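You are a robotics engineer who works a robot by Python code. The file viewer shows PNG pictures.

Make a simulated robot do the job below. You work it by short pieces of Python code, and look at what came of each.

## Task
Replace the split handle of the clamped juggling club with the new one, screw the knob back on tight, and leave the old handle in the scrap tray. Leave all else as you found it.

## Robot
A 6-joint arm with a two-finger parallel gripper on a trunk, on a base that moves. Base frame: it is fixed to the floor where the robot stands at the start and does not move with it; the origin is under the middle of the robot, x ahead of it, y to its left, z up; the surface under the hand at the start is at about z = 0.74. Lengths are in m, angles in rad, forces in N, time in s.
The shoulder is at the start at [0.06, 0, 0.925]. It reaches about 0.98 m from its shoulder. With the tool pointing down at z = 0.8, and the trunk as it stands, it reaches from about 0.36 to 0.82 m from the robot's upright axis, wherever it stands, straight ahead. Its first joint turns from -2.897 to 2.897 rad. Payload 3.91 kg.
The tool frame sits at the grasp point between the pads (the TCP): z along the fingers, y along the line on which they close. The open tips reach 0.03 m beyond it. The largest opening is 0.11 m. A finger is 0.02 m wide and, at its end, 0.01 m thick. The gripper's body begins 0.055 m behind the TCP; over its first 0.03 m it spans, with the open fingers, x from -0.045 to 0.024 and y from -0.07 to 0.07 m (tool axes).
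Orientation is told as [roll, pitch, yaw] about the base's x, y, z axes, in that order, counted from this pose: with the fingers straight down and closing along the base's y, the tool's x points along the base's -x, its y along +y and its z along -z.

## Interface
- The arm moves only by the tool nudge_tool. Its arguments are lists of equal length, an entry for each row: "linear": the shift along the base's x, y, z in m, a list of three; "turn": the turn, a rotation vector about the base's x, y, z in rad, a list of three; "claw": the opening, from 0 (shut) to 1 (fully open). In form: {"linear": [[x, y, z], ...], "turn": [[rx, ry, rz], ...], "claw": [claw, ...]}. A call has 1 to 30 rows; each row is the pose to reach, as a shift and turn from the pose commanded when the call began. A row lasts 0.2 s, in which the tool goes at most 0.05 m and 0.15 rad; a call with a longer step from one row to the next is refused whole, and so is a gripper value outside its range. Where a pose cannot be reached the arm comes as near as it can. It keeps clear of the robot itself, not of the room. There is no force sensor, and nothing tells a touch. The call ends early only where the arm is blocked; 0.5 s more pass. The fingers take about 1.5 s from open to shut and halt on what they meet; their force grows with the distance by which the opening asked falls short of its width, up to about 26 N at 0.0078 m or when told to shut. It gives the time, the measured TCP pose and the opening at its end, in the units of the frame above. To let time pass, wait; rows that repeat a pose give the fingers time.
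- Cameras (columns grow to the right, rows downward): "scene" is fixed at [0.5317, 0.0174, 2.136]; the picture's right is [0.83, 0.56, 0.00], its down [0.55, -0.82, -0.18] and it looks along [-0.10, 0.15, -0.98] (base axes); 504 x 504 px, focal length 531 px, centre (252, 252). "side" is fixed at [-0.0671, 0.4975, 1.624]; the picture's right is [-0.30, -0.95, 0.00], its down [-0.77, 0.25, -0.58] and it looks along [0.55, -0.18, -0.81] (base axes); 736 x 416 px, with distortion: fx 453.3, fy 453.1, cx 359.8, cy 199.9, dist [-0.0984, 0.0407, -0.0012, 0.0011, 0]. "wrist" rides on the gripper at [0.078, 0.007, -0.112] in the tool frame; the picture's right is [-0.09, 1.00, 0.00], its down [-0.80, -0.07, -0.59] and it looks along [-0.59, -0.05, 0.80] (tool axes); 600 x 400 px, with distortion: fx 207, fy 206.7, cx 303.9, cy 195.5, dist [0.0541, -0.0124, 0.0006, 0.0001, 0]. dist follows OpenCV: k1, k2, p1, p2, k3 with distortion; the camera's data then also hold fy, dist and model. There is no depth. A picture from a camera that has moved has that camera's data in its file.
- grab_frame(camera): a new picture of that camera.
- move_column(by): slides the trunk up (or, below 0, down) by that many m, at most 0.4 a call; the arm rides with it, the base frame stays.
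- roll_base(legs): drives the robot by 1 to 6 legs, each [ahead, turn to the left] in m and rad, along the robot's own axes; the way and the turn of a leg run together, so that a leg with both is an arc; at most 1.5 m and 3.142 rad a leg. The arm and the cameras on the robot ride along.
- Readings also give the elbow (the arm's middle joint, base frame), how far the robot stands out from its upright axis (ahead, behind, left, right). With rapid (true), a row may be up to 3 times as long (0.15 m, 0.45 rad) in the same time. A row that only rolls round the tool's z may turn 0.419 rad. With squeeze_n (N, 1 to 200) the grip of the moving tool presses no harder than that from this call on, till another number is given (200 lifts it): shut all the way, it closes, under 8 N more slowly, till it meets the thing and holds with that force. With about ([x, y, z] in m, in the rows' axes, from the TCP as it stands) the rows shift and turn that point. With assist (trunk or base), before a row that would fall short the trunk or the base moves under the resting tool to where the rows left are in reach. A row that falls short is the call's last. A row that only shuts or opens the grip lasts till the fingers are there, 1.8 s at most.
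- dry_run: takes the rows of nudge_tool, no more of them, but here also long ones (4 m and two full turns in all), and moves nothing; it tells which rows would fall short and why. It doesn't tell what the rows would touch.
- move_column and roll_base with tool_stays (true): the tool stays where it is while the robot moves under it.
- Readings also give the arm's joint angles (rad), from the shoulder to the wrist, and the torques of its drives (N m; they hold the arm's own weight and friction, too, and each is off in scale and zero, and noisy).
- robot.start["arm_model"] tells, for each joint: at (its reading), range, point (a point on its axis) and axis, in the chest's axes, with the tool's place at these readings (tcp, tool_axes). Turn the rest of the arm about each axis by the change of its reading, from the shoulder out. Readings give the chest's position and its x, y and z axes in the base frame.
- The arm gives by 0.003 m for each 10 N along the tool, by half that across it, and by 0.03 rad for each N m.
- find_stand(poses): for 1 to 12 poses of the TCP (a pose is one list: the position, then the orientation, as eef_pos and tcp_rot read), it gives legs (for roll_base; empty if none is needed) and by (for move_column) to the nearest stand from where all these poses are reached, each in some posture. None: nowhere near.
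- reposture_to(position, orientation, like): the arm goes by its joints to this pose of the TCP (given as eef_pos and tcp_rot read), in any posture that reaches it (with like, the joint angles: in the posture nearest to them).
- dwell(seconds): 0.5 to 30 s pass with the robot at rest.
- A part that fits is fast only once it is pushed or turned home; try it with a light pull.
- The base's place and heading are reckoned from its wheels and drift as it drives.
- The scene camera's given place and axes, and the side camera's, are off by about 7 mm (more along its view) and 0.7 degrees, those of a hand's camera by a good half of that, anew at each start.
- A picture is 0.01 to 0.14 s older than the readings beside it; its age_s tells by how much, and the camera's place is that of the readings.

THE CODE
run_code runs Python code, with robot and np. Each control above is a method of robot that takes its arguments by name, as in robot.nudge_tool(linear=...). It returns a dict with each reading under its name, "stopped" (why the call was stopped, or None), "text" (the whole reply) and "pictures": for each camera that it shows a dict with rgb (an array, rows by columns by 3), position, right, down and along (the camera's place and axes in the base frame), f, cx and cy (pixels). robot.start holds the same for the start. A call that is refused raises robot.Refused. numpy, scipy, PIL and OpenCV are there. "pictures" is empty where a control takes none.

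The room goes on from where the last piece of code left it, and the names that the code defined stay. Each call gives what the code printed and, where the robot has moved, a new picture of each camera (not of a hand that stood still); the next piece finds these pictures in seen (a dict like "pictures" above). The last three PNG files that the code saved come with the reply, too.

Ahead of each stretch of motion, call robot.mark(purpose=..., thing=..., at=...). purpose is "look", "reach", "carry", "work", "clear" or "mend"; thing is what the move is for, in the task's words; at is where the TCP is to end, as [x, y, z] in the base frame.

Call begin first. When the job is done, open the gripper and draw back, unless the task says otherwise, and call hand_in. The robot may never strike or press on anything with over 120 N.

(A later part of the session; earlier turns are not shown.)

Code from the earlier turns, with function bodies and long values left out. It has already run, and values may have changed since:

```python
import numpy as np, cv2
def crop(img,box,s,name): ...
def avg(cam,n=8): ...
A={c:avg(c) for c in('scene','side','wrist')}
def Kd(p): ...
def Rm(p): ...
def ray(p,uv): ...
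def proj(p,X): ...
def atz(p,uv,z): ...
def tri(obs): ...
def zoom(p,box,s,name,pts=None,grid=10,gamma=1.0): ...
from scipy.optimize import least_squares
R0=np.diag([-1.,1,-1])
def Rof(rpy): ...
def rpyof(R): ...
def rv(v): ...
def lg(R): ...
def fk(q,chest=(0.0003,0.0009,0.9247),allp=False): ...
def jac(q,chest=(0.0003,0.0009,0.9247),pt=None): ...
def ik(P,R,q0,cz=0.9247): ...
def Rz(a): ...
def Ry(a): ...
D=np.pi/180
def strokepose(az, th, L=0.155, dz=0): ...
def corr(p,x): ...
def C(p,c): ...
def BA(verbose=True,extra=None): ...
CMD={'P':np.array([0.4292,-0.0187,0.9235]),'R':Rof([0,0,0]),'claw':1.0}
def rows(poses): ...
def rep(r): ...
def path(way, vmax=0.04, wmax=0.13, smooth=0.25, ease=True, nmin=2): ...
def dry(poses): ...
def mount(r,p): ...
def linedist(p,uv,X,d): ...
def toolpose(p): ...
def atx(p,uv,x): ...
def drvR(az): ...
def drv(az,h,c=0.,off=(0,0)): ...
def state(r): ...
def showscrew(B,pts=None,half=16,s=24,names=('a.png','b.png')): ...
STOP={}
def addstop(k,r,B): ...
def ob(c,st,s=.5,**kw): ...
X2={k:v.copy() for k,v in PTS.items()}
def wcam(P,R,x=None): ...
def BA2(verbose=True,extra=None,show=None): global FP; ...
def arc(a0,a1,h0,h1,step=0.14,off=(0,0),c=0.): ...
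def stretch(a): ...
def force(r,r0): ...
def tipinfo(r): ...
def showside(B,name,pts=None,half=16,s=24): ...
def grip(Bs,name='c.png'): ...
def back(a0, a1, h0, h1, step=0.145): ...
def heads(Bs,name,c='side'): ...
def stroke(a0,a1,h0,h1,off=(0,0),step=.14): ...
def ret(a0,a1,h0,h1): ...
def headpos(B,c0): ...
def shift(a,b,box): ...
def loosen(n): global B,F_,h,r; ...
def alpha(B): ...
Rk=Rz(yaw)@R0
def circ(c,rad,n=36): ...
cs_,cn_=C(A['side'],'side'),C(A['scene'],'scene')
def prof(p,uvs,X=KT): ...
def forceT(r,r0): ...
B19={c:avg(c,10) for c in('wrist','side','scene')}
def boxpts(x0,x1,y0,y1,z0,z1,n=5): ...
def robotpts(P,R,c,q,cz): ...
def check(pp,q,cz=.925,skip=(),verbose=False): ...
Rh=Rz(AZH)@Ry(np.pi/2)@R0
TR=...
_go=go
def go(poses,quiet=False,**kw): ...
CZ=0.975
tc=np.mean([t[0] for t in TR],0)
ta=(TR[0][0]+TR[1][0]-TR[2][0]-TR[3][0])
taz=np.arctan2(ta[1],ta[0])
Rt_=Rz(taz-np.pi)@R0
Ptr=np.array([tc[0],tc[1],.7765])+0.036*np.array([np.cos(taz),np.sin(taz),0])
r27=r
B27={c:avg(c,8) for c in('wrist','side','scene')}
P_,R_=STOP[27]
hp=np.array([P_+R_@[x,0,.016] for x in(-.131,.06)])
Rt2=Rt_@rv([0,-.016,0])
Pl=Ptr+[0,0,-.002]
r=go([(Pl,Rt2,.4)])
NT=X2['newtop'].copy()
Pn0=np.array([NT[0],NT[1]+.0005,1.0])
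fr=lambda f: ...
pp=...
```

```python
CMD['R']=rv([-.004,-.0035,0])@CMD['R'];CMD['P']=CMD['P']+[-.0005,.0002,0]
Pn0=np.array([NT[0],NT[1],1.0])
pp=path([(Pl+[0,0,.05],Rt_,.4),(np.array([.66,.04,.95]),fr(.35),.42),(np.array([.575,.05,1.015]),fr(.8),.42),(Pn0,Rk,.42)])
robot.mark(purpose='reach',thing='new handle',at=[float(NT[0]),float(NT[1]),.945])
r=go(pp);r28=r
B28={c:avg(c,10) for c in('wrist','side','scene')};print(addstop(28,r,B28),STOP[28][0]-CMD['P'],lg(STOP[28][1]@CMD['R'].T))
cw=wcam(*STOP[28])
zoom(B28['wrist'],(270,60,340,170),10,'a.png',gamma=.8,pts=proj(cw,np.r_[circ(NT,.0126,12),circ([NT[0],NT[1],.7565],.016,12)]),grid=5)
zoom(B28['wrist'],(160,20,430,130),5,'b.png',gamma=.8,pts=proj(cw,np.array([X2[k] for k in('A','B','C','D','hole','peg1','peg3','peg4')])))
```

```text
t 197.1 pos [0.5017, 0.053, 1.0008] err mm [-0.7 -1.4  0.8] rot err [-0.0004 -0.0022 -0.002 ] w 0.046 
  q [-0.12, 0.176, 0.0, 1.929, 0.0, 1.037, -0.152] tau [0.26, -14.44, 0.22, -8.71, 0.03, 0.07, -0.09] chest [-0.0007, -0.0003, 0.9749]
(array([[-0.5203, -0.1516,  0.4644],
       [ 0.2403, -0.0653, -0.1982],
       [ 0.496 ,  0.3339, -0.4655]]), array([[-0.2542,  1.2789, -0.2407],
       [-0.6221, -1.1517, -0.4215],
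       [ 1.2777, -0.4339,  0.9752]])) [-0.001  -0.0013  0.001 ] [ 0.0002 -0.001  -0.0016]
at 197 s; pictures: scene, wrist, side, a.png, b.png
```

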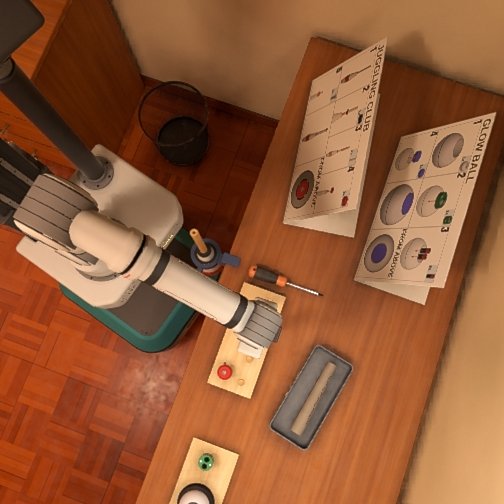

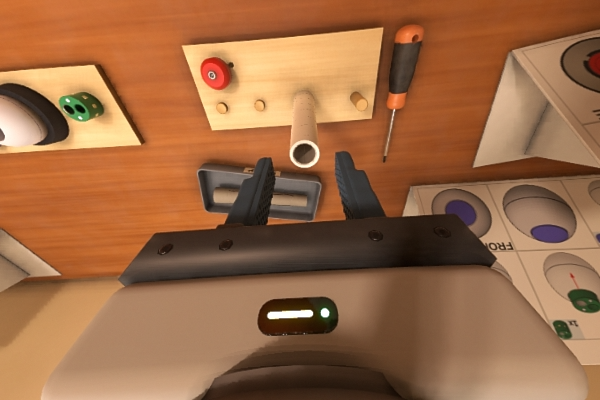

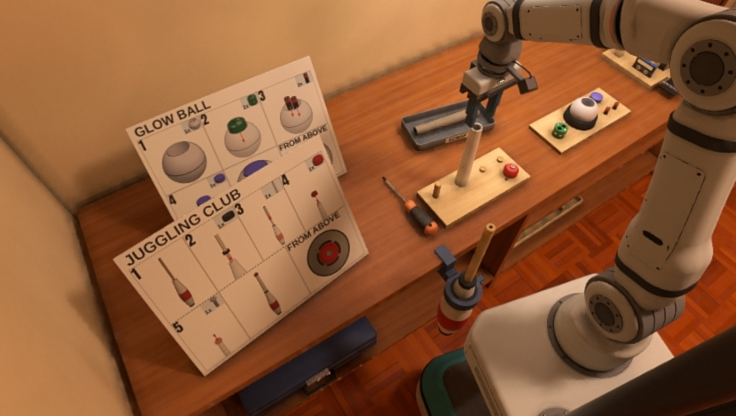

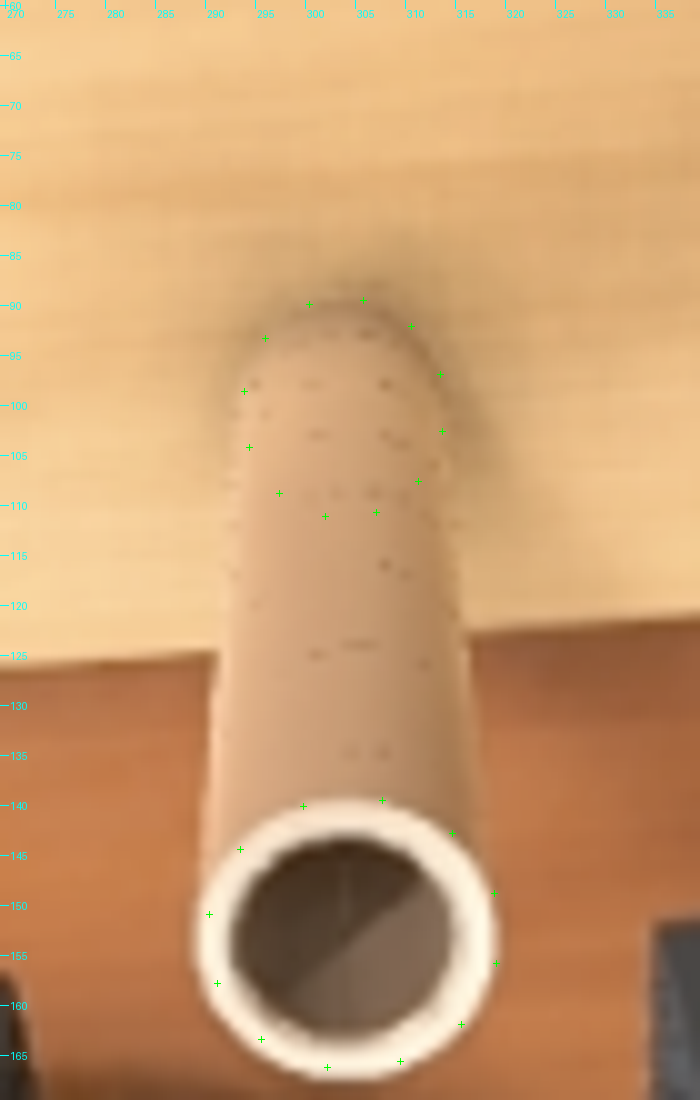

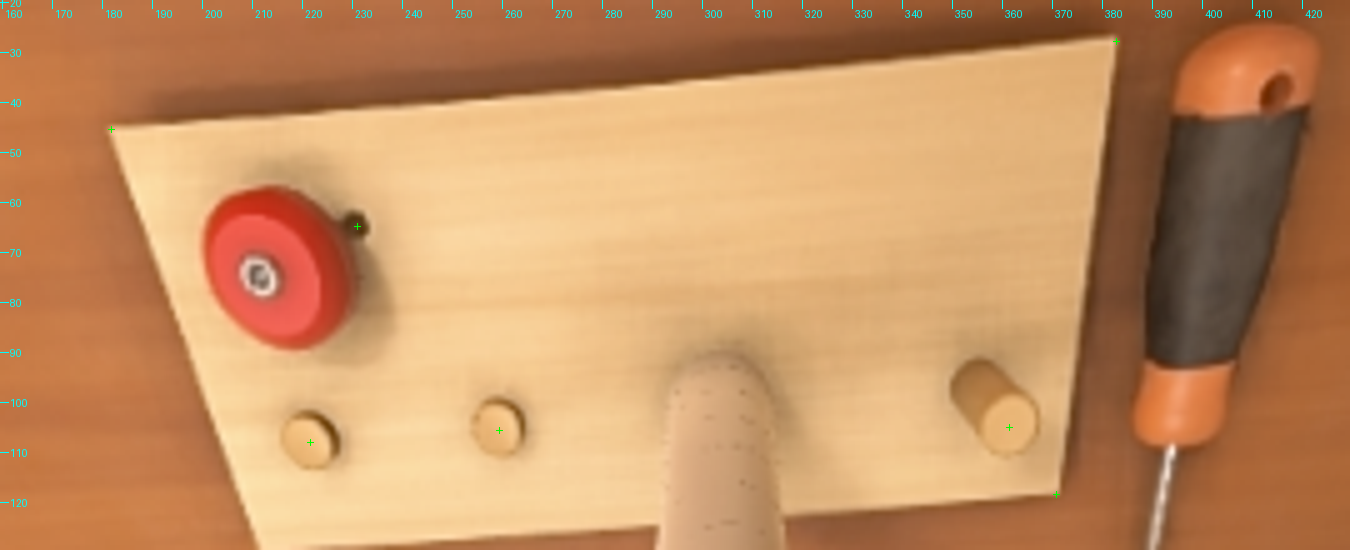

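```python
ob('wrist',28,A=(382.7,26.7),B=(371.7,118.3),C=(181.3,45.2),hole=(230.8,64.4),peg1=(361.3,104.5),peg3=(259,105.1),peg4=(221.2,107.5));ob('wrist',28,.3,newtop=(303.85,153.3))
ob('wrist',22,.5,dowel=(290.5,41.0));ob('side',0,.4,dowel=(490.1,226.5));ob('scene',0,.4,dowel=(193.7,232.4));X2['dowel']=np.array([.2603,.1504,.961])
BA2(show=('newtop','dowel','ktop','screw','A'))
NT=X2['newtop'].copy();DW=X2['dowel'].copy()
Pn=np.array([NT[0],NT[1],NT[2]+.001])
q=check([(Pn,Rk,.3)],r['joint angles'],CZ,skip=('new',))
pp=[(np.array([DW[0],DW[1],z]),Rk,.25) for z in np.arange(1.18,.935,-.02)]+[(np.array([DW[0],DW[1],.94]),Rk,.25)]
q=check(pp,[-.64,-.2,0,2,0,1.4,.37],CZ,skip=('new',),verbose=True)
```

```text
cost 30.18249824566701 213
{'scene': array([-0.0022, -0.0044,  0.0064, -0.    ,  0.0137,  0.008 ]), 'side': array([ 0.0014, -0.    , -0.0131, -0.0025,  0.0007, -0.0034]), 'wrist': array([-0.0006,  0.0005, -0.0002,  0.0046, -0.0063, -0.0006])} [0.0096 0.0285 0.0006]
wrist sd [0.0002 0.0005 0.0007 0.0018 0.0014 0.0013]
[[-0.4 -0.1  0.3 -0.2  0.   0.4]
 [ 0.2 -0.   0.3 -0.1 -0.2 -0.4]
 [-0.3 -0.2 -0.2  0.1  0.1  0.4]
 [ 0.  -0.1 -0.1 -0.1  0.1 -0.1]
 [ 0.1  0.2 -0.1  0.2 -0.1  0.2]
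 [-0.3 -0.2 -0.  -0.2  0.8 -0.7]
 [ 0.1 -0.1 -0.1  0.1 -0.1 -0.1]
 [-0.   0.  -0.   0.   0.  -0. ]
 [-0.  -0.  -0.   0.   0.  -0. ]
 [ 0.3  0.3  0.2  0.2 -0.4  0.7]
 [ 0.  -0.  -0.   0.   0.   0. ]
 [ 0.   0.   0.  -0.   0.  -0. ]
 [ 0.   0.  -0.  -0.  -0.  -0. ]
 [-0.  -0.   0.  -0.   0.  -0. ]
 [-0.  -0.  -0.   0.  -0.   0. ]
 [ 0.  -0.  -0.   0.   0.  -0. ]
 [-0.  -0.  -0.   0.  -0.   0. ]
 [ 0.   0.   0.   0.   0.  -0. ]
 [-0.   0.   0.  -0.   0.  -0. ]
 [ 0.  -0.   0.   0.  -0.  -0. ]
 [ 0.2  0.2 -0.1  0.  -0.4 -0.4]]
A [0.3981 0.1402 0.7566] [0.6 0.4 0.9]
dowel [0.2607 0.1504 0.9614] [0.6 0.7 0.6]
ktop [0.2603 0.1504 0.9715] [0.7 0.5 1.5]
newtop [0.503  0.0538 0.9472] [0.7 0.4 1.3]
screw [0.2604 0.1509 0.9747] [0.9 0.9 1.8]
rows 1 joint margin 0.57 {'club': (0.173, 0), 'peg1': (0.12, 0), 'knob': (0.153, 0), 'table': (0.178, 0)}
0 [0.2607 0.1504 1.18  ] [-0.64 -0.4   0.    2.    0.    1.54  0.37] 0.47
1 [0.2607 0.1504 1.16  ] [-0.64 -0.4   0.    2.06  0.    1.49  0.37] 0.51
2 [0.2607 0.1504 1.14  ] [-0.64 -0.4   0.    2.11  0.    1.43  0.37] 0.46
3 [0.2607 0.1504 1.12  ] [-0.64 -0.4   0.    2.16  0.    1.38  0.37] 0.4
4 [0.2607 0.1504 1.1   ] [-0.64 -0.39  0.    2.21  0.    1.32  0.37] 0.35
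5 [0.2607 0.1504 1.08  ] [-0.64 -0.38  0.    2.26  0.    1.26  0.37] 0.31
6 [0.2607 0.1504 1.06  ] [-0.64 -0.37  0.    2.31  0.    1.21  0.37] 0.26
7 [0.2607 0.1504 1.04  ] [-0.64 -0.35  0.    2.35  0.    1.14  0.37] 0.22
8 [0.2607 0.1504 1.02  ] [-0.64 -0.33  0.    2.39  0.    1.08  0.37] 0.17
9 [0.2607 0.1504 1.    ] [-0.64 -0.31  0.    2.43  0.    1.02  0.37] 0.13
10 [0.2607 0.1504 0.98  ] [-0.64 -0.28  0.    2.47  0.    0.95  0.37] 0.1
11 [0.2607 0.1504 0.96  ] [-0.64 -0.24  0.    2.51  0.    0.88  0.37] 0.06
12 [0.2607 0.1504 0.94  ] [-0.64 -0.2   0.    2.54  0.    0.8   0.37] 0.03
13 [0.2607 0.1504 0.94  ] [-0.64 -0.2   0.    2.54  0.    0.8   0.37] 0.03
rows 14 joint margin 0.03 {'club': (0.0, 10), 'peg1': (0.223, 12), 'knob': (0.298, 12), 'table': (0.17, 13)}
at 197 s; pictures: none, as the robot has not moved
```

```python
Pn=np.array([NT[0]+.0005,NT[1]+.0008,NT[2]+.001])
r=go(path([(Pn,Rk,.33)],vmax=.025))
B29={c:avg(c,4) for c in('wrist',)};addstop(29,r,B29);print(STOP[29][1].T@(NT-STOP[29][0]))
r=go([(Pn,Rk,0.)]);r30=r
B30={c:avg(c,8) for c in('wrist','side')};addstop(30,r,B30);print(STOP[30][1].T@(NT-STOP[30][0]))
Pi=np.array([DW[0]+.0005,DW[1]+.0008,DW[2]+.192+.025])
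robot.mark(purpose='carry',thing='new handle onto the dowel',at=[float(Pi[0]),float(Pi[1]),.947])
pp=path([(Pn+[0,0,.03],Rk,0),(Pn+[0,0,.10],Rk,0),(np.array([.46,.07,1.15]),Rk,0),(np.array([.33,.125,1.19]),Rk,0),(Pi,Rk,0)],vmax=.035)
for P,R,c in pp: print(P)
check(pp,r['joint angles'],CZ,skip=('new',));dry(pp)
zoom(np.hstack([B['wrist']['rgb'][80:230,250:360] for B in(B29,B30)]),(0,0,220,150),5,'a.png',gamma=.7,grid=0)
```

```text
t 198.4 pos [0.5039, 0.0532, 0.947] err mm [ 0.4 -1.4 -1.2] rot err [-0.0005  0.0019 -0.003 ] w 0.0366 
  q [-0.119, 0.244, 0.0, 1.995, 0.0, 0.902, -0.152] tau [0.22, -16.93, 0.24, -7.57, -0.04, -0.02, -0.1] chest [-0.0004, -0.0003, 0.9749]
[0.0004 0.0009 0.0008]
t 198.9 pos [0.504, 0.0533, 0.9469] err mm [ 0.5 -1.3 -1.3] rot err [-0.0005  0.0019 -0.003 ] w 0.0255 
  q [-0.119, 0.246, 0.0, 1.995, -0.002, 0.902, -0.152] tau [0.41, -15.95, 0.34, -7.87, -0.04, 0.0, -0.13] chest [-0.0005, -0.0003, 0.9749]
[0.0004 0.001  0.0003]
[0.5035 0.0546 0.9597]
[0.5035 0.0546 0.9843]
[0.5032 0.0547 1.0171]
[0.499  0.0562 1.0489]
[0.49   0.0593 1.0796]
[0.4773 0.0639 1.1095]
[0.4616 0.0698 1.1357]
[0.4399 0.0786 1.154 ]
[0.4122 0.0902 1.1647]
[0.3831 0.1025 1.1736]
[0.354  0.1148 1.1819]
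[0.3245 0.1268 1.1856]
[0.2945 0.1385 1.184 ]
[0.2718 0.1472 1.1802]
[0.2612 0.1512 1.1784]
rows 15 joint margin 0.47 {'club': (0.179, 0), 'peg1': (0.137, 0), 'knob': (0.171, 0), 'table': (0.19, 0)}
every row is in reach
at 199 s; pictures: scene, wrist, side, a.png
```

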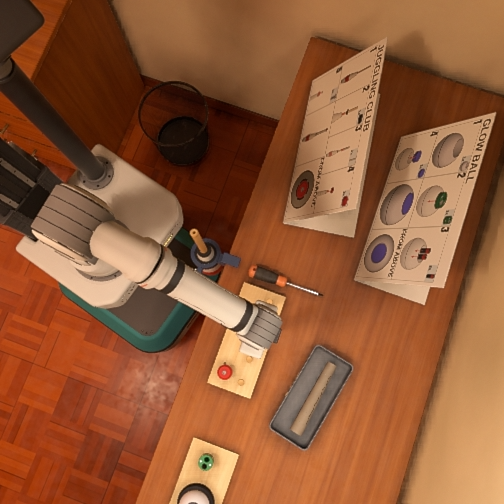

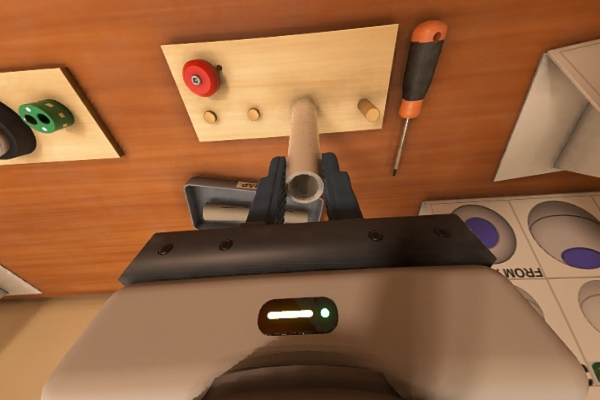

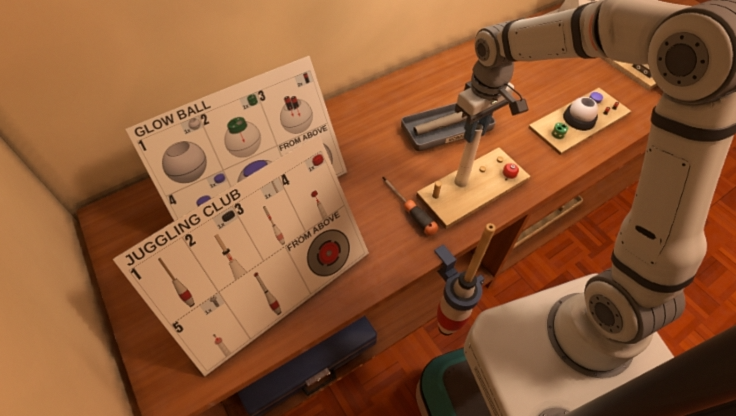

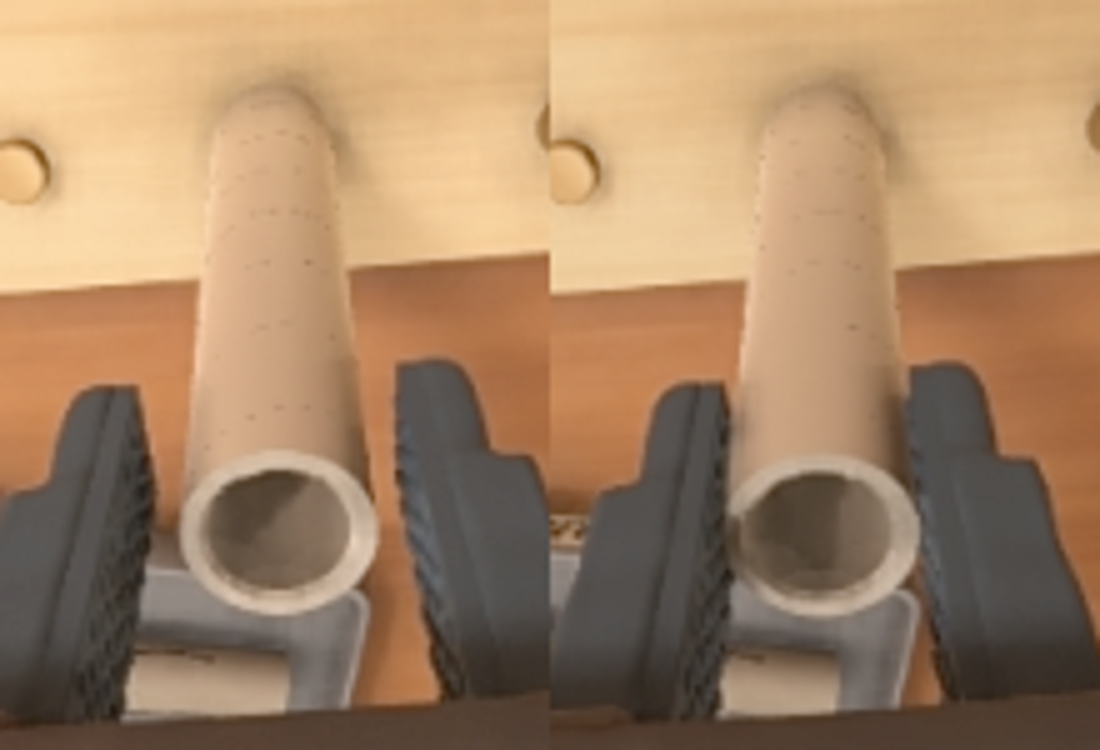

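```python
pp=path([(Pn+[0,-.0004,.03],Rk,0),(Pn+[0,-.0004,.14],Rk,0),(np.array([.45,.075,1.17]),Rk,0),(np.array([.33,.125,1.19]),Rk,0),(Pi,Rk,0)],vmax=.035)
r=go(pp);r31=r
B31={c:avg(c,12) for c in('wrist','side','scene')};print(addstop(31,r,B31),STOP[31][0]-CMD['P'],lg(STOP[31][1]@CMD['R'].T))
P_,R_=STOP[31];cw=wcam(P_,R_);cs_,cn_=C(A['side'],'side'),C(A['scene'],'scene')
HB=np.array([0.0004,0,.191]);hb=P_+R_@HB;print(hb-DW)
zoom(B31['wrist'],(280,70,330,130),18,'a.png',gamma=.7,grid=5,pts=proj(cw,np.r_[circ(hb,.0165,16),circ(DW,.009,12)]))
zoom(B31['side'],(470,195,515,245),20,'b.png',gamma=.6,grid=5,pts=proj(cs_,np.r_[circ(hb,.0165,16),circ(DW,.009,12)]))
zoom(B31['scene'],(170,205,215,250),20,'c.png',gamma=.6,grid=5,pts=proj(cn_,np.r_[circ(hb,.0165,16),circ(DW,.009,12)]))
```

```text
t 202.3 pos [0.2595, 0.1497, 1.1777] err mm [-1.7 -1.5 -0.7] rot err [-0.0005  0.0019 -0.003 ] w 0.0255 
  q [-0.644, -0.401, 0.0, 2.002, 0.0, 1.543, 0.374] tau [0.78, -1.84, 0.37, -9.53, 0.08, 0.07, -0.16] chest [-0.0006, -0.0003, 0.9749]
(array([[-0.1942, -0.0426,  1.2897],
       [ 0.7281,  0.3906, -0.762 ],
       [-0.7087, -0.4786, -0.9967]]), array([[-0.2667, -0.3353, -1.3819],
       [ 0.6552, -0.14  , -0.5441],
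       [-0.4906,  0.7326,  2.9727]])) [-0.0025 -0.0019  0.    ] [-0.0012  0.0021 -0.0025]
[-0.0027 -0.0015  0.026 ]
at 202 s; pictures: scene, wrist, side, a.png, b.png, c.png
```

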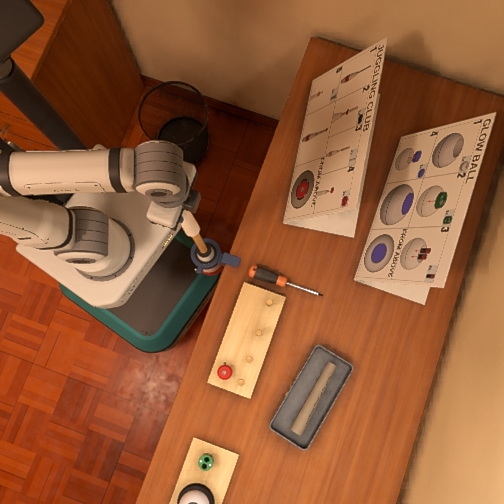

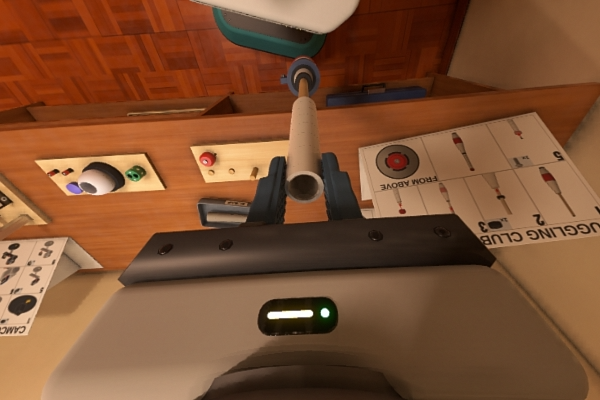

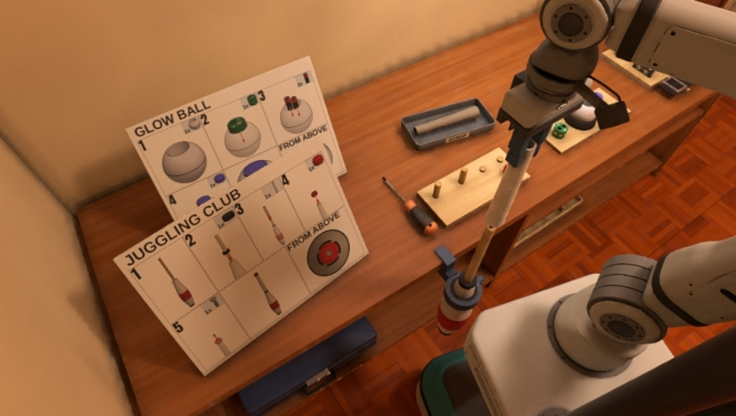

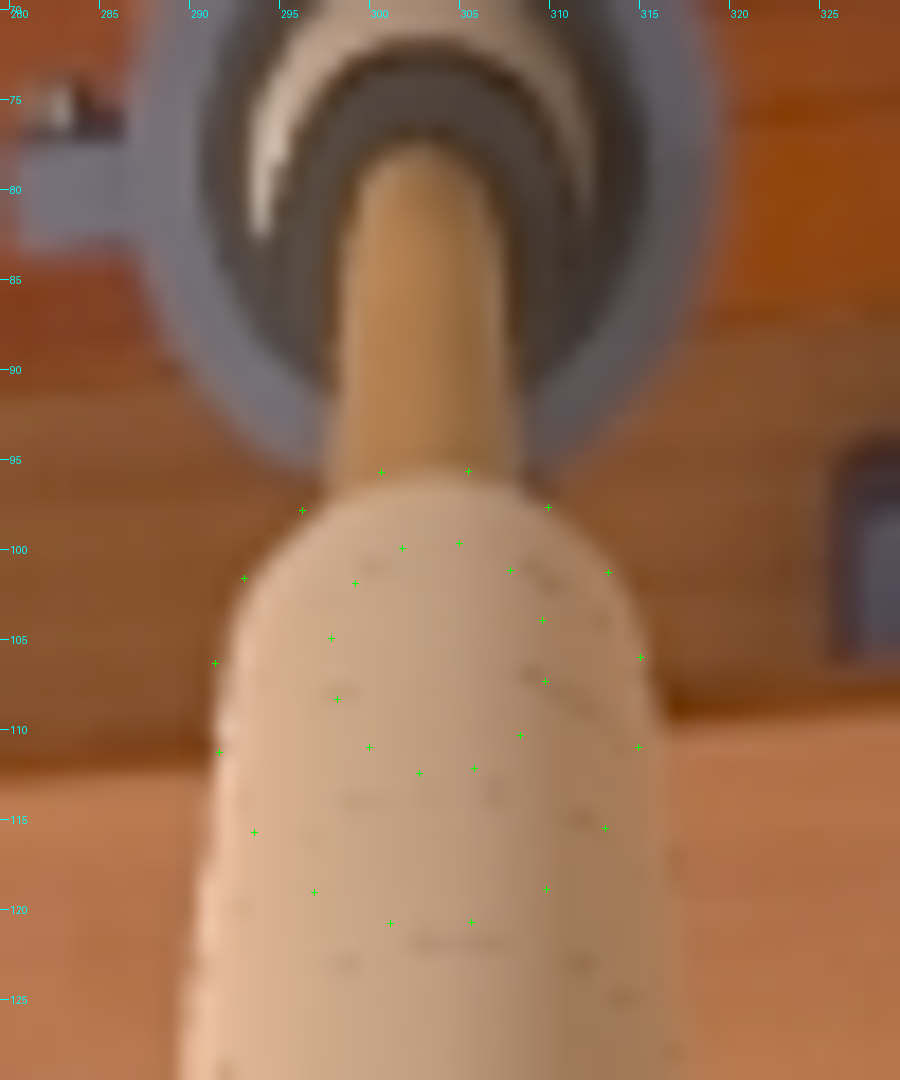

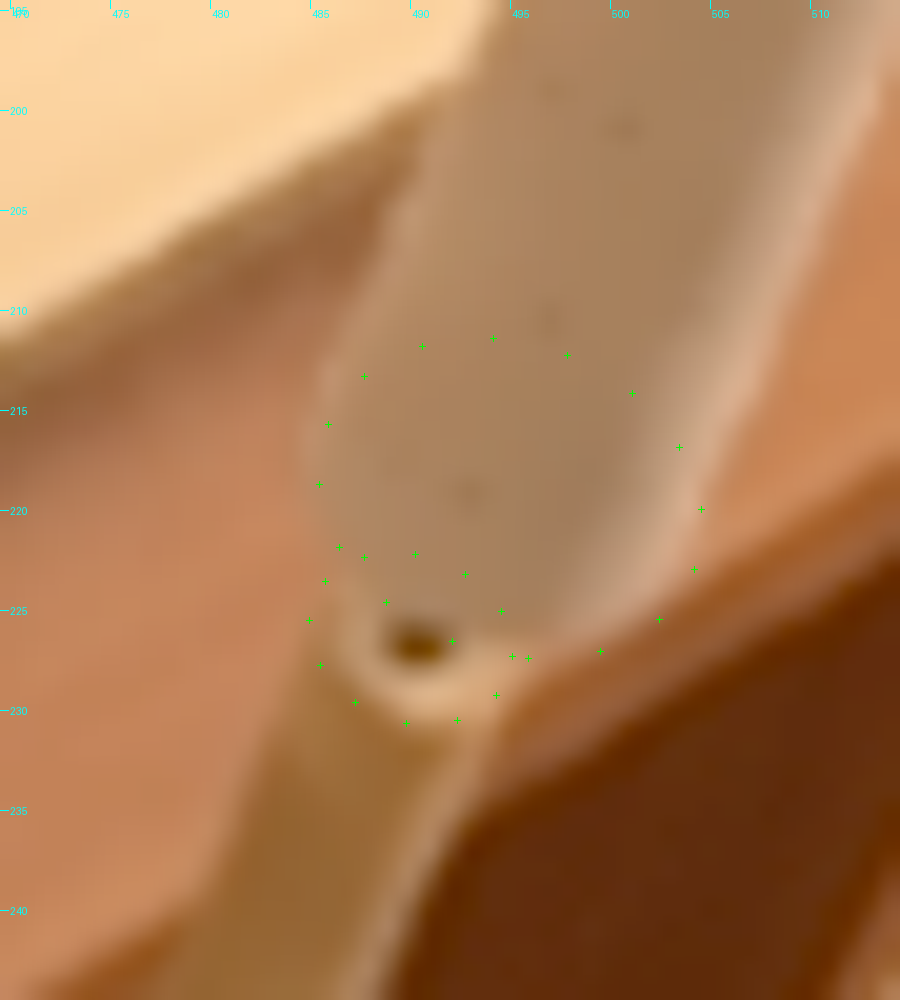

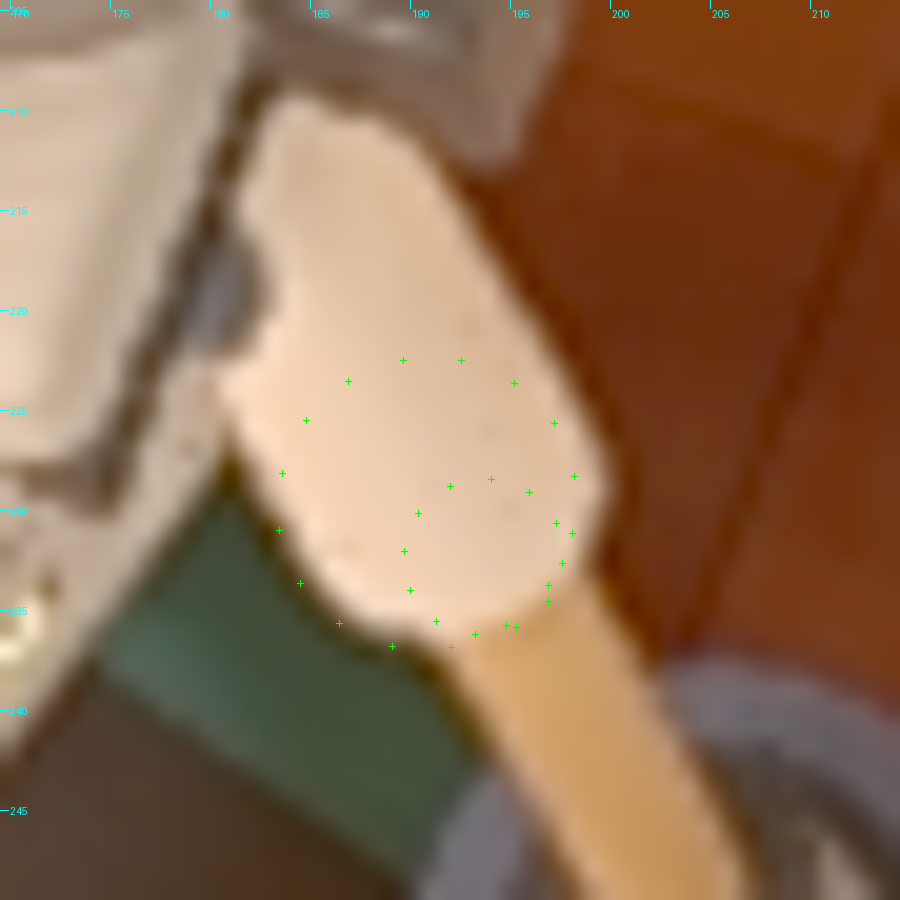

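```python
from scipy.ndimage import map_coordinates
def edge_along(img,uv,n,rng=2.2):
    t=np.arange(-rng,rng+.01,.1);tg=np.array([-n[1],n[0]]);pr=0
    for k in(-.5,0,.5):
        P=uv[None]+t[:,None]*n+k*tg
        pr=pr+np.array([map_coordinates(img[...,c].astype(float),[P[:,1],P[:,0]],order=3) for c in range(3)]).T/3
    g=np.linalg.norm(np.gradient(pr,axis=0)*[.7,1,1],axis=1)*10;i=g.argmax()
    if i in(0,len(t)-1): return None
    return uv+t[i]*n,g[i]
def cone_outline(cam,c0,r0,c1,r1,ts,rim=True,nr=14):
    # outline of a cone from centre c0 (radius r0) toward c1; rim = the half of the c0 circle that shows
    a=(c1-c0)/np.linalg.norm(c1-c0);v=c0-cam['position'];s=np.cross(a,v);s/=np.linalg.norm(s);f=np.cross(s,a);f=f*np.sign(f@v)
    out=[]
    for t in ts:
        c=c0+(c1-c0)*t;rr=r0+(r1-r0)*t
        for sg in(1,-1): out.append((c+sg*s*rr,a))
    if rim:
        for ph in np.linspace(.15,np.pi-.15,nr): out.append((c0+r0*(np.cos(ph)*s-np.sin(ph)*f),-np.sin(ph)*s-np.cos(ph)*f))
    return out
def fitcone(views,fun,x0,sig,minG=8,show=None):
    x=np.array(x0,float)
    for it in range(3):
        ms=[]
        for vi,(cam,img,ts,rim) in enumerate(views):
            for j,(X,T) in enumerate(cone_outline(cam,*fun(x),ts,rim)):
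                u=proj(cam,np.array([X,X+T*1e-3]));tg=u[1]-u[0];tg/=np.linalg.norm(tg);n=np.array([-tg[1],tg[0]])
                e=edge_along(img,u[0],n,2.2 if it==0 else 1.5)
                if e and e[1]>minG: ms.append((vi,j,e[0],n))
        def res(y):
            ol=[proj(cam,np.array([X for X,T in cone_outline(cam,*fun(y),ts,rim)])) for cam,img,ts,rim in views]
            return np.r_[[(ol[vi][j]-e)@n/.3 for vi,j,e,n in ms],(y-x0)/sig]
        s=least_squares(res,x,x_scale=1e-3,loss='soft_l1');x=s.x
    return x,np.sqrt(np.diag(np.linalg.inv(s.jac.T@s.jac))),len(ms),np.std(s.fun)
top=P_+R_@[.0004,0,0]
fun=lambda x:(x[:3],x[3],top,.0127)
ts=np.linspace(.01,.2,7)
V={'w':(cw,B31['wrist']['rgb'],ts,True),'side':(cs_,B31['side']['rgb'],ts,True),'scene':(cn_,B31['scene']['rgb'],ts,True)}
x0=np.r_[hb+[.0013,.001,0],.0165]
for ks in(('w','side','scene'),('side','scene'),('w',),('side',),('scene',)):
    x,sd,n,e=fitcone([V[k] for k in ks],fun,x0,np.array([.005,.005,.0007,.001]));print(ks,((x[:3]-DW)*1000).round(1),round(x[3]*1000,1),(sd*1000).round(2),n,round(e,2))
fun2=lambda x:(np.r_[x[:2],.945],x[2],np.r_[x[:2],.76],x[2])
ts=np.linspace(.05,.8,12)
V2={'w':(cw,B31['wrist']['rgb'],np.linspace(.4,.9,8),False),'side':(cs_,B31['side']['rgb'],ts,False),'scene':(cn_,B31['scene']['rgb'],np.linspace(.15,.8,10),False)}
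for ks in(('w','side','scene'),('side','w'),('scene','w')):
    x,sd,n,e=fitcone([V2[k] for k in ks],fun2,np.r_[DW[:2],.009],np.array([.003,.003,.001]));print('dowel',ks,((x[:2]-DW[:2])*1000).round(1),round(x[2]*1000,1),(sd*1000).round(2),n,round(e,2))
```

```text
('w', 'side', 'scene') [-1.7 -0.1 26.1] 16.9 [0.14 0.11 0.5  0.09] 79 1.25
('side', 'scene') [-2.5  1.1 26.1] 16.9 [0.21 0.2  0.54 0.12] 53 1.32
('w',) [-1.9 -0.5 26. ] 16.8 [0.33 0.14 0.7  0.18] 28 0.53
('side',) [-1.9  0.3 26. ] 16.9 [0.6  0.67 0.7  0.18] 23 1.3
('scene',) [-2.6  1.3 26.1] 17.2 [0.42 0.25 0.7  0.21] 28 0.49
dowel ('w', 'side', 'scene') [ 0.3 -0.9] 9.3 [0.23 0.16 0.11] 59 0.58
dowel ('side', 'w') [ 0.2 -1.2] 9.4 [0.21 0.15 0.11] 39 0.47
dowel ('scene', 'w') [ 2.2 -0.8] 9.4 [0.38 0.14 0.12] 36 0.44
at 202 s; pictures: none, as the robot has not moved
```

```python
Pi2=Pi+[.0013,-.0006,-.021]
r=go(path([(Pi2,Rk,0)],vmax=.012));r32=r
def foot(k,r):
    B={c:avg(c,10) for c in('wrist','side','scene')};addstop(k,r,B);P_,R_=STOP[k];cw=wcam(P_,R_);print('pose err',((P_-CMD['P'])*1000).round(1),(lg(R_@CMD['R'].T)*1000).round(1))
    top=P_+R_@[.0004,0,0];fun=lambda x:(x[:3],x[3],top,.0127);ts=np.linspace(.01,.2,7)
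    V={'w':(cw,B['wrist']['rgb'],ts,True),'side':(cs_,B['side']['rgb'],ts,True),'scene':(cn_,B['scene']['rgb'],ts,True)}
    x0=np.r_[P_+R_@[-.0007,.0008,.191],.0169]
    for ks in(('w','side','scene'),('side','scene'),('w',),('side',),('scene',)):
        x,sd,n,e=fitcone([V[k] for k in ks],fun,x0,np.array([.005,.005,.0007,.0004]));print(ks,((x[:3]-DW)*1000).round(1),round(x[3]*1000,1),(sd*1000).round(2),n,round(e,2))
    x,sd,n,e=fitcone([(cw,B['wrist']['rgb'],np.linspace(.4,.9,8),False),(cs_,B['side']['rgb'],np.linspace(.15,.8,10),False)],fun2,np.r_[DW[:2],.009],np.array([.003,.003,.001]));print('dowel',((x[:2]-DW[:2])*1000).round(1))
    return B
B32=foot(32,r)
zoom(B32['side'],(470,200,515,250),16,'b.png',gamma=.6,grid=5);zoom(B32['wrist'],(280,70,330,130),14,'a.png',gamma=.7,grid=5)
```

```text
t 203.4 pos [0.262, 0.1493, 1.1583] err mm [-0.5 -1.3  0.9] rot err [-0.0005  0.0019 -0.003 ] w 0.0255 
  q [-0.639, -0.398, 0.0, 2.056, 0.0, 1.487, 0.367] tau [0.28, -2.97, 0.32, -9.35, -0.02, -0.04, -0.1] chest [-0.0007, -0.0003, 0.9749]
pose err [-1.3 -1.3  1.1] [-1.   2.2 -1.9]
('w', 'side', 'scene') [ 0.5 -0.1  6.1] 16.9 [0.15 0.1  0.4  0.09] 79 1.0
('side', 'scene') [-0.4  0.9  7.4] 17.0 [0.18 0.17 0.54 0.12] 52 0.62
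('w',) [ 0.6 -0.4  6.1] 16.9 [0.3  0.13 0.7  0.16] 28 0.45
('side',) [ 0.3 -0.1  6.1] 17.0 [0.46 0.49 0.7  0.16] 24 0.64
('scene',) [-0.7  1.3  6.1] 17.1 [0.39 0.24 0.7  0.19] 28 0.42
dowel [ 0.2 -1.1]
at 203 s; pictures: scene, wrist, side, b.png, a.png
```

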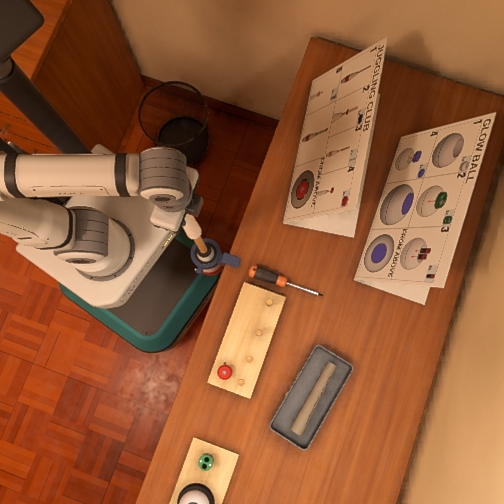

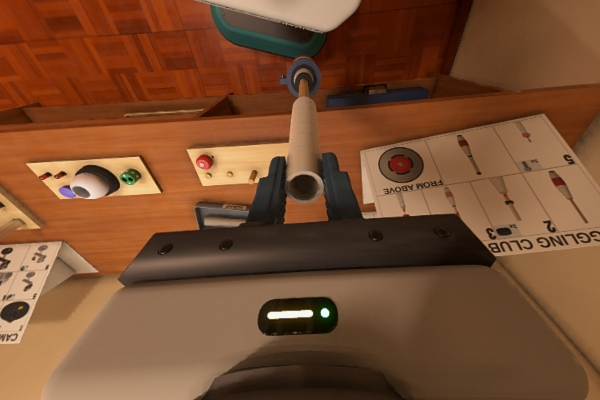

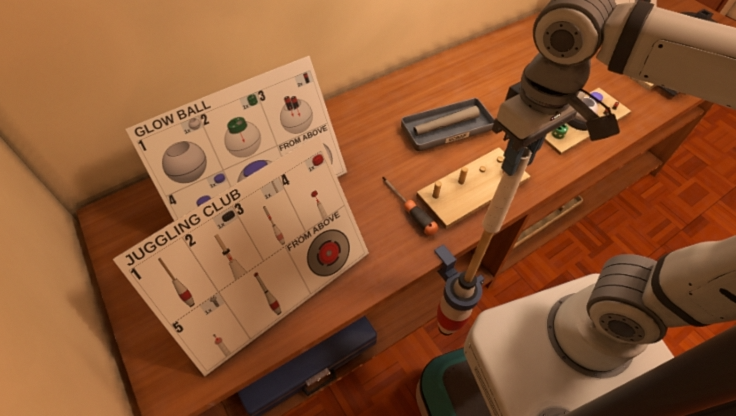

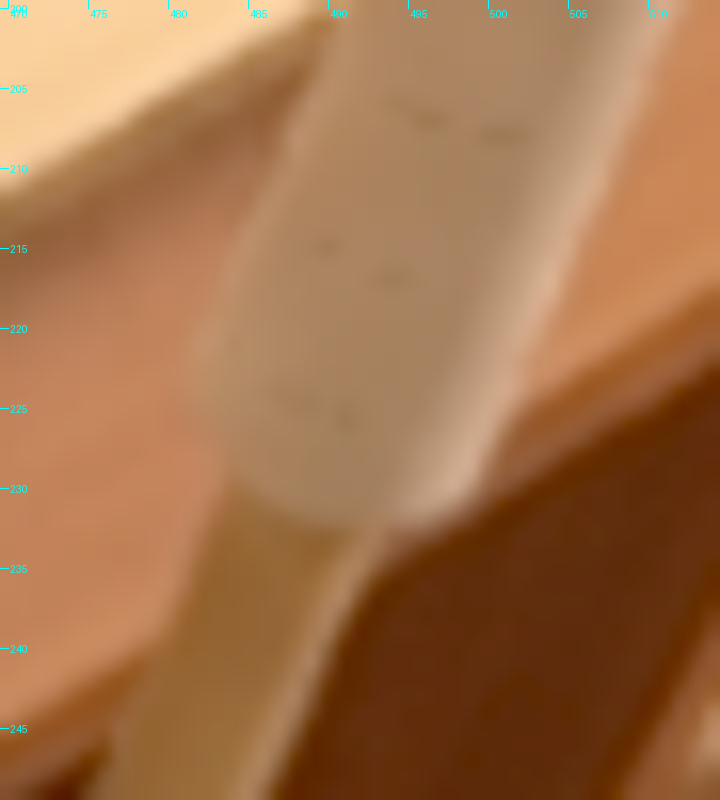

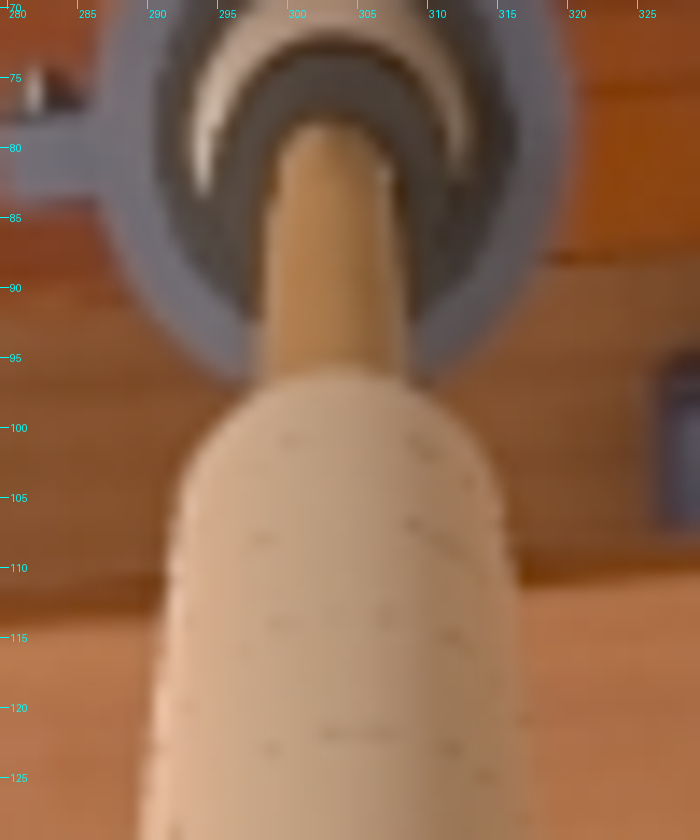

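```python
Pi3=Pi2+[0,-.0003,0]
r=go([(Pi3-[0,0,z],Rk,0) for z in(.003,.007,.011,.015)]);r33=r;print('force',forceT(r33,r32))
B33={c:avg(c,6) for c in('wrist','side')}
zoom(np.hstack([B['wrist']['rgb'][60:230,250:360] for B in(B32,B33)]),(0,0,220,170),5,'a.png',gamma=.7,grid=0)
```

```text
t 204.5 pos [0.2626, 0.1502, 1.1428] err mm [ 0.1 -0.1  0.4] rot err [-0.0005  0.0019 -0.003 ] w 0.0255 
  q [-0.635, -0.398, 0.0, 2.096, 0.0, 1.445, 0.365] tau [-0.12, -2.08, 0.27, -8.93, 0.0, -0.08, -0.09] chest [-0.0006, -0.0003, 0.9749]
force [-0.0646 -0.3307  1.4889]
at 205 s; pictures: scene, wrist, side, a.png
```

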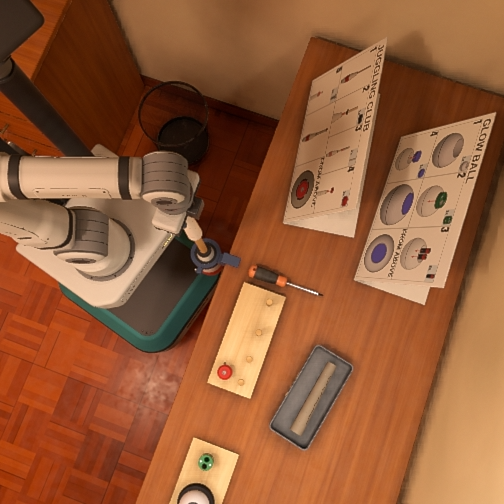

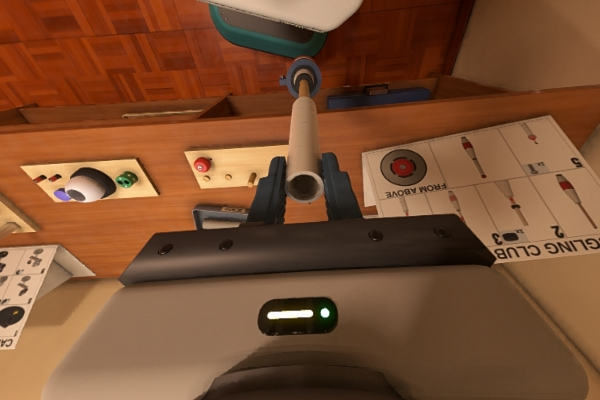

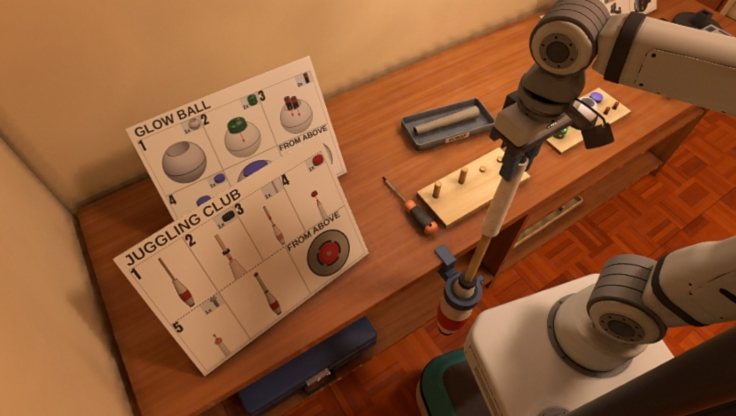

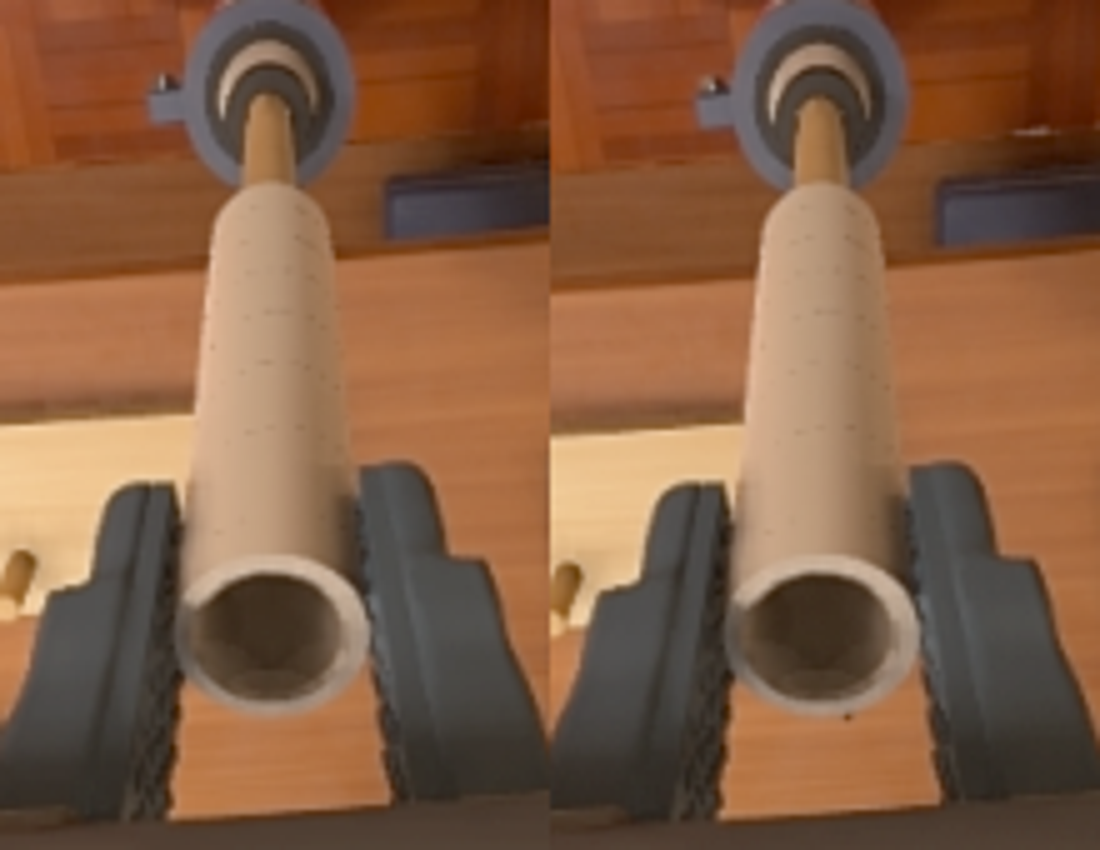

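```python
robot.mark(purpose='work',thing='new handle (slide home on the dowel)',at=[.2617,.151,.9445])
Ps=np.array([.2617,.1511,.9457])
pp=path([(Ps+[0,0,.009],Rk,0)],vmax=.025)
d_=robot.dry_run(**rows(pp+[(Ps-[0,0,.006],Rk,0)]));print(d_['text'])
r=go(pp);r34=r
B34={c:avg(c,6) for c in('wrist','side')}
r=go([(Ps+[0,0,z],Rk,0) for z in(.005,.001,-.002)]);r35=r;print('force',forceT(r35,r34))
B35={c:avg(c,6) for c in('wrist','side')};addstop(35,r,B35);print(STOP[35][0])
zoom(np.hstack([B['wrist']['rgb'][60:230,250:360] for B in(B33,B34,B35)]),(0,0,330,170),4,'a.png',gamma=.7,grid=0)
zoom(np.hstack([B['side']['rgb'][255:305,440:490] for B in(B19,B34,B35)]),(0,0,150,50),9,'b.png',gamma=.6,grid=0)
```

```text
every row is in reach
t 206.9 pos [0.2615, 0.1487, 0.9529] err mm [-0.2 -2.4 -1.8] rot err [-0.0025  0.0014 -0.003 ] w 0.0255 
  q [-0.641, -0.229, 0.0, 2.512, 0.0, 0.86, 0.368] tau [0.54, -5.81, 0.33, -7.52, -0.05, 0.11, -0.15] chest [-0.0004, -0.0002, 0.9749]
t 207.6 pos [0.2624, 0.1502, 0.9458] err mm [ 0.7 -0.9  2.1] rot err [-0.0025  0.0014 -0.003 ] w 0.0255 
  q [-0.641, -0.209, 0.0, 2.524, 0.0, 0.829, 0.37] tau [0.35, -3.59, 0.32, -6.33, -0.13, -0.11, -0.12] chest [-0.0007, -0.0003, 0.975]
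force [-1.122  -0.4114  6.1507]
[0.2615 0.1499 0.9459]
at 208 s; pictures: scene, wrist, side, a.png, b.png
```

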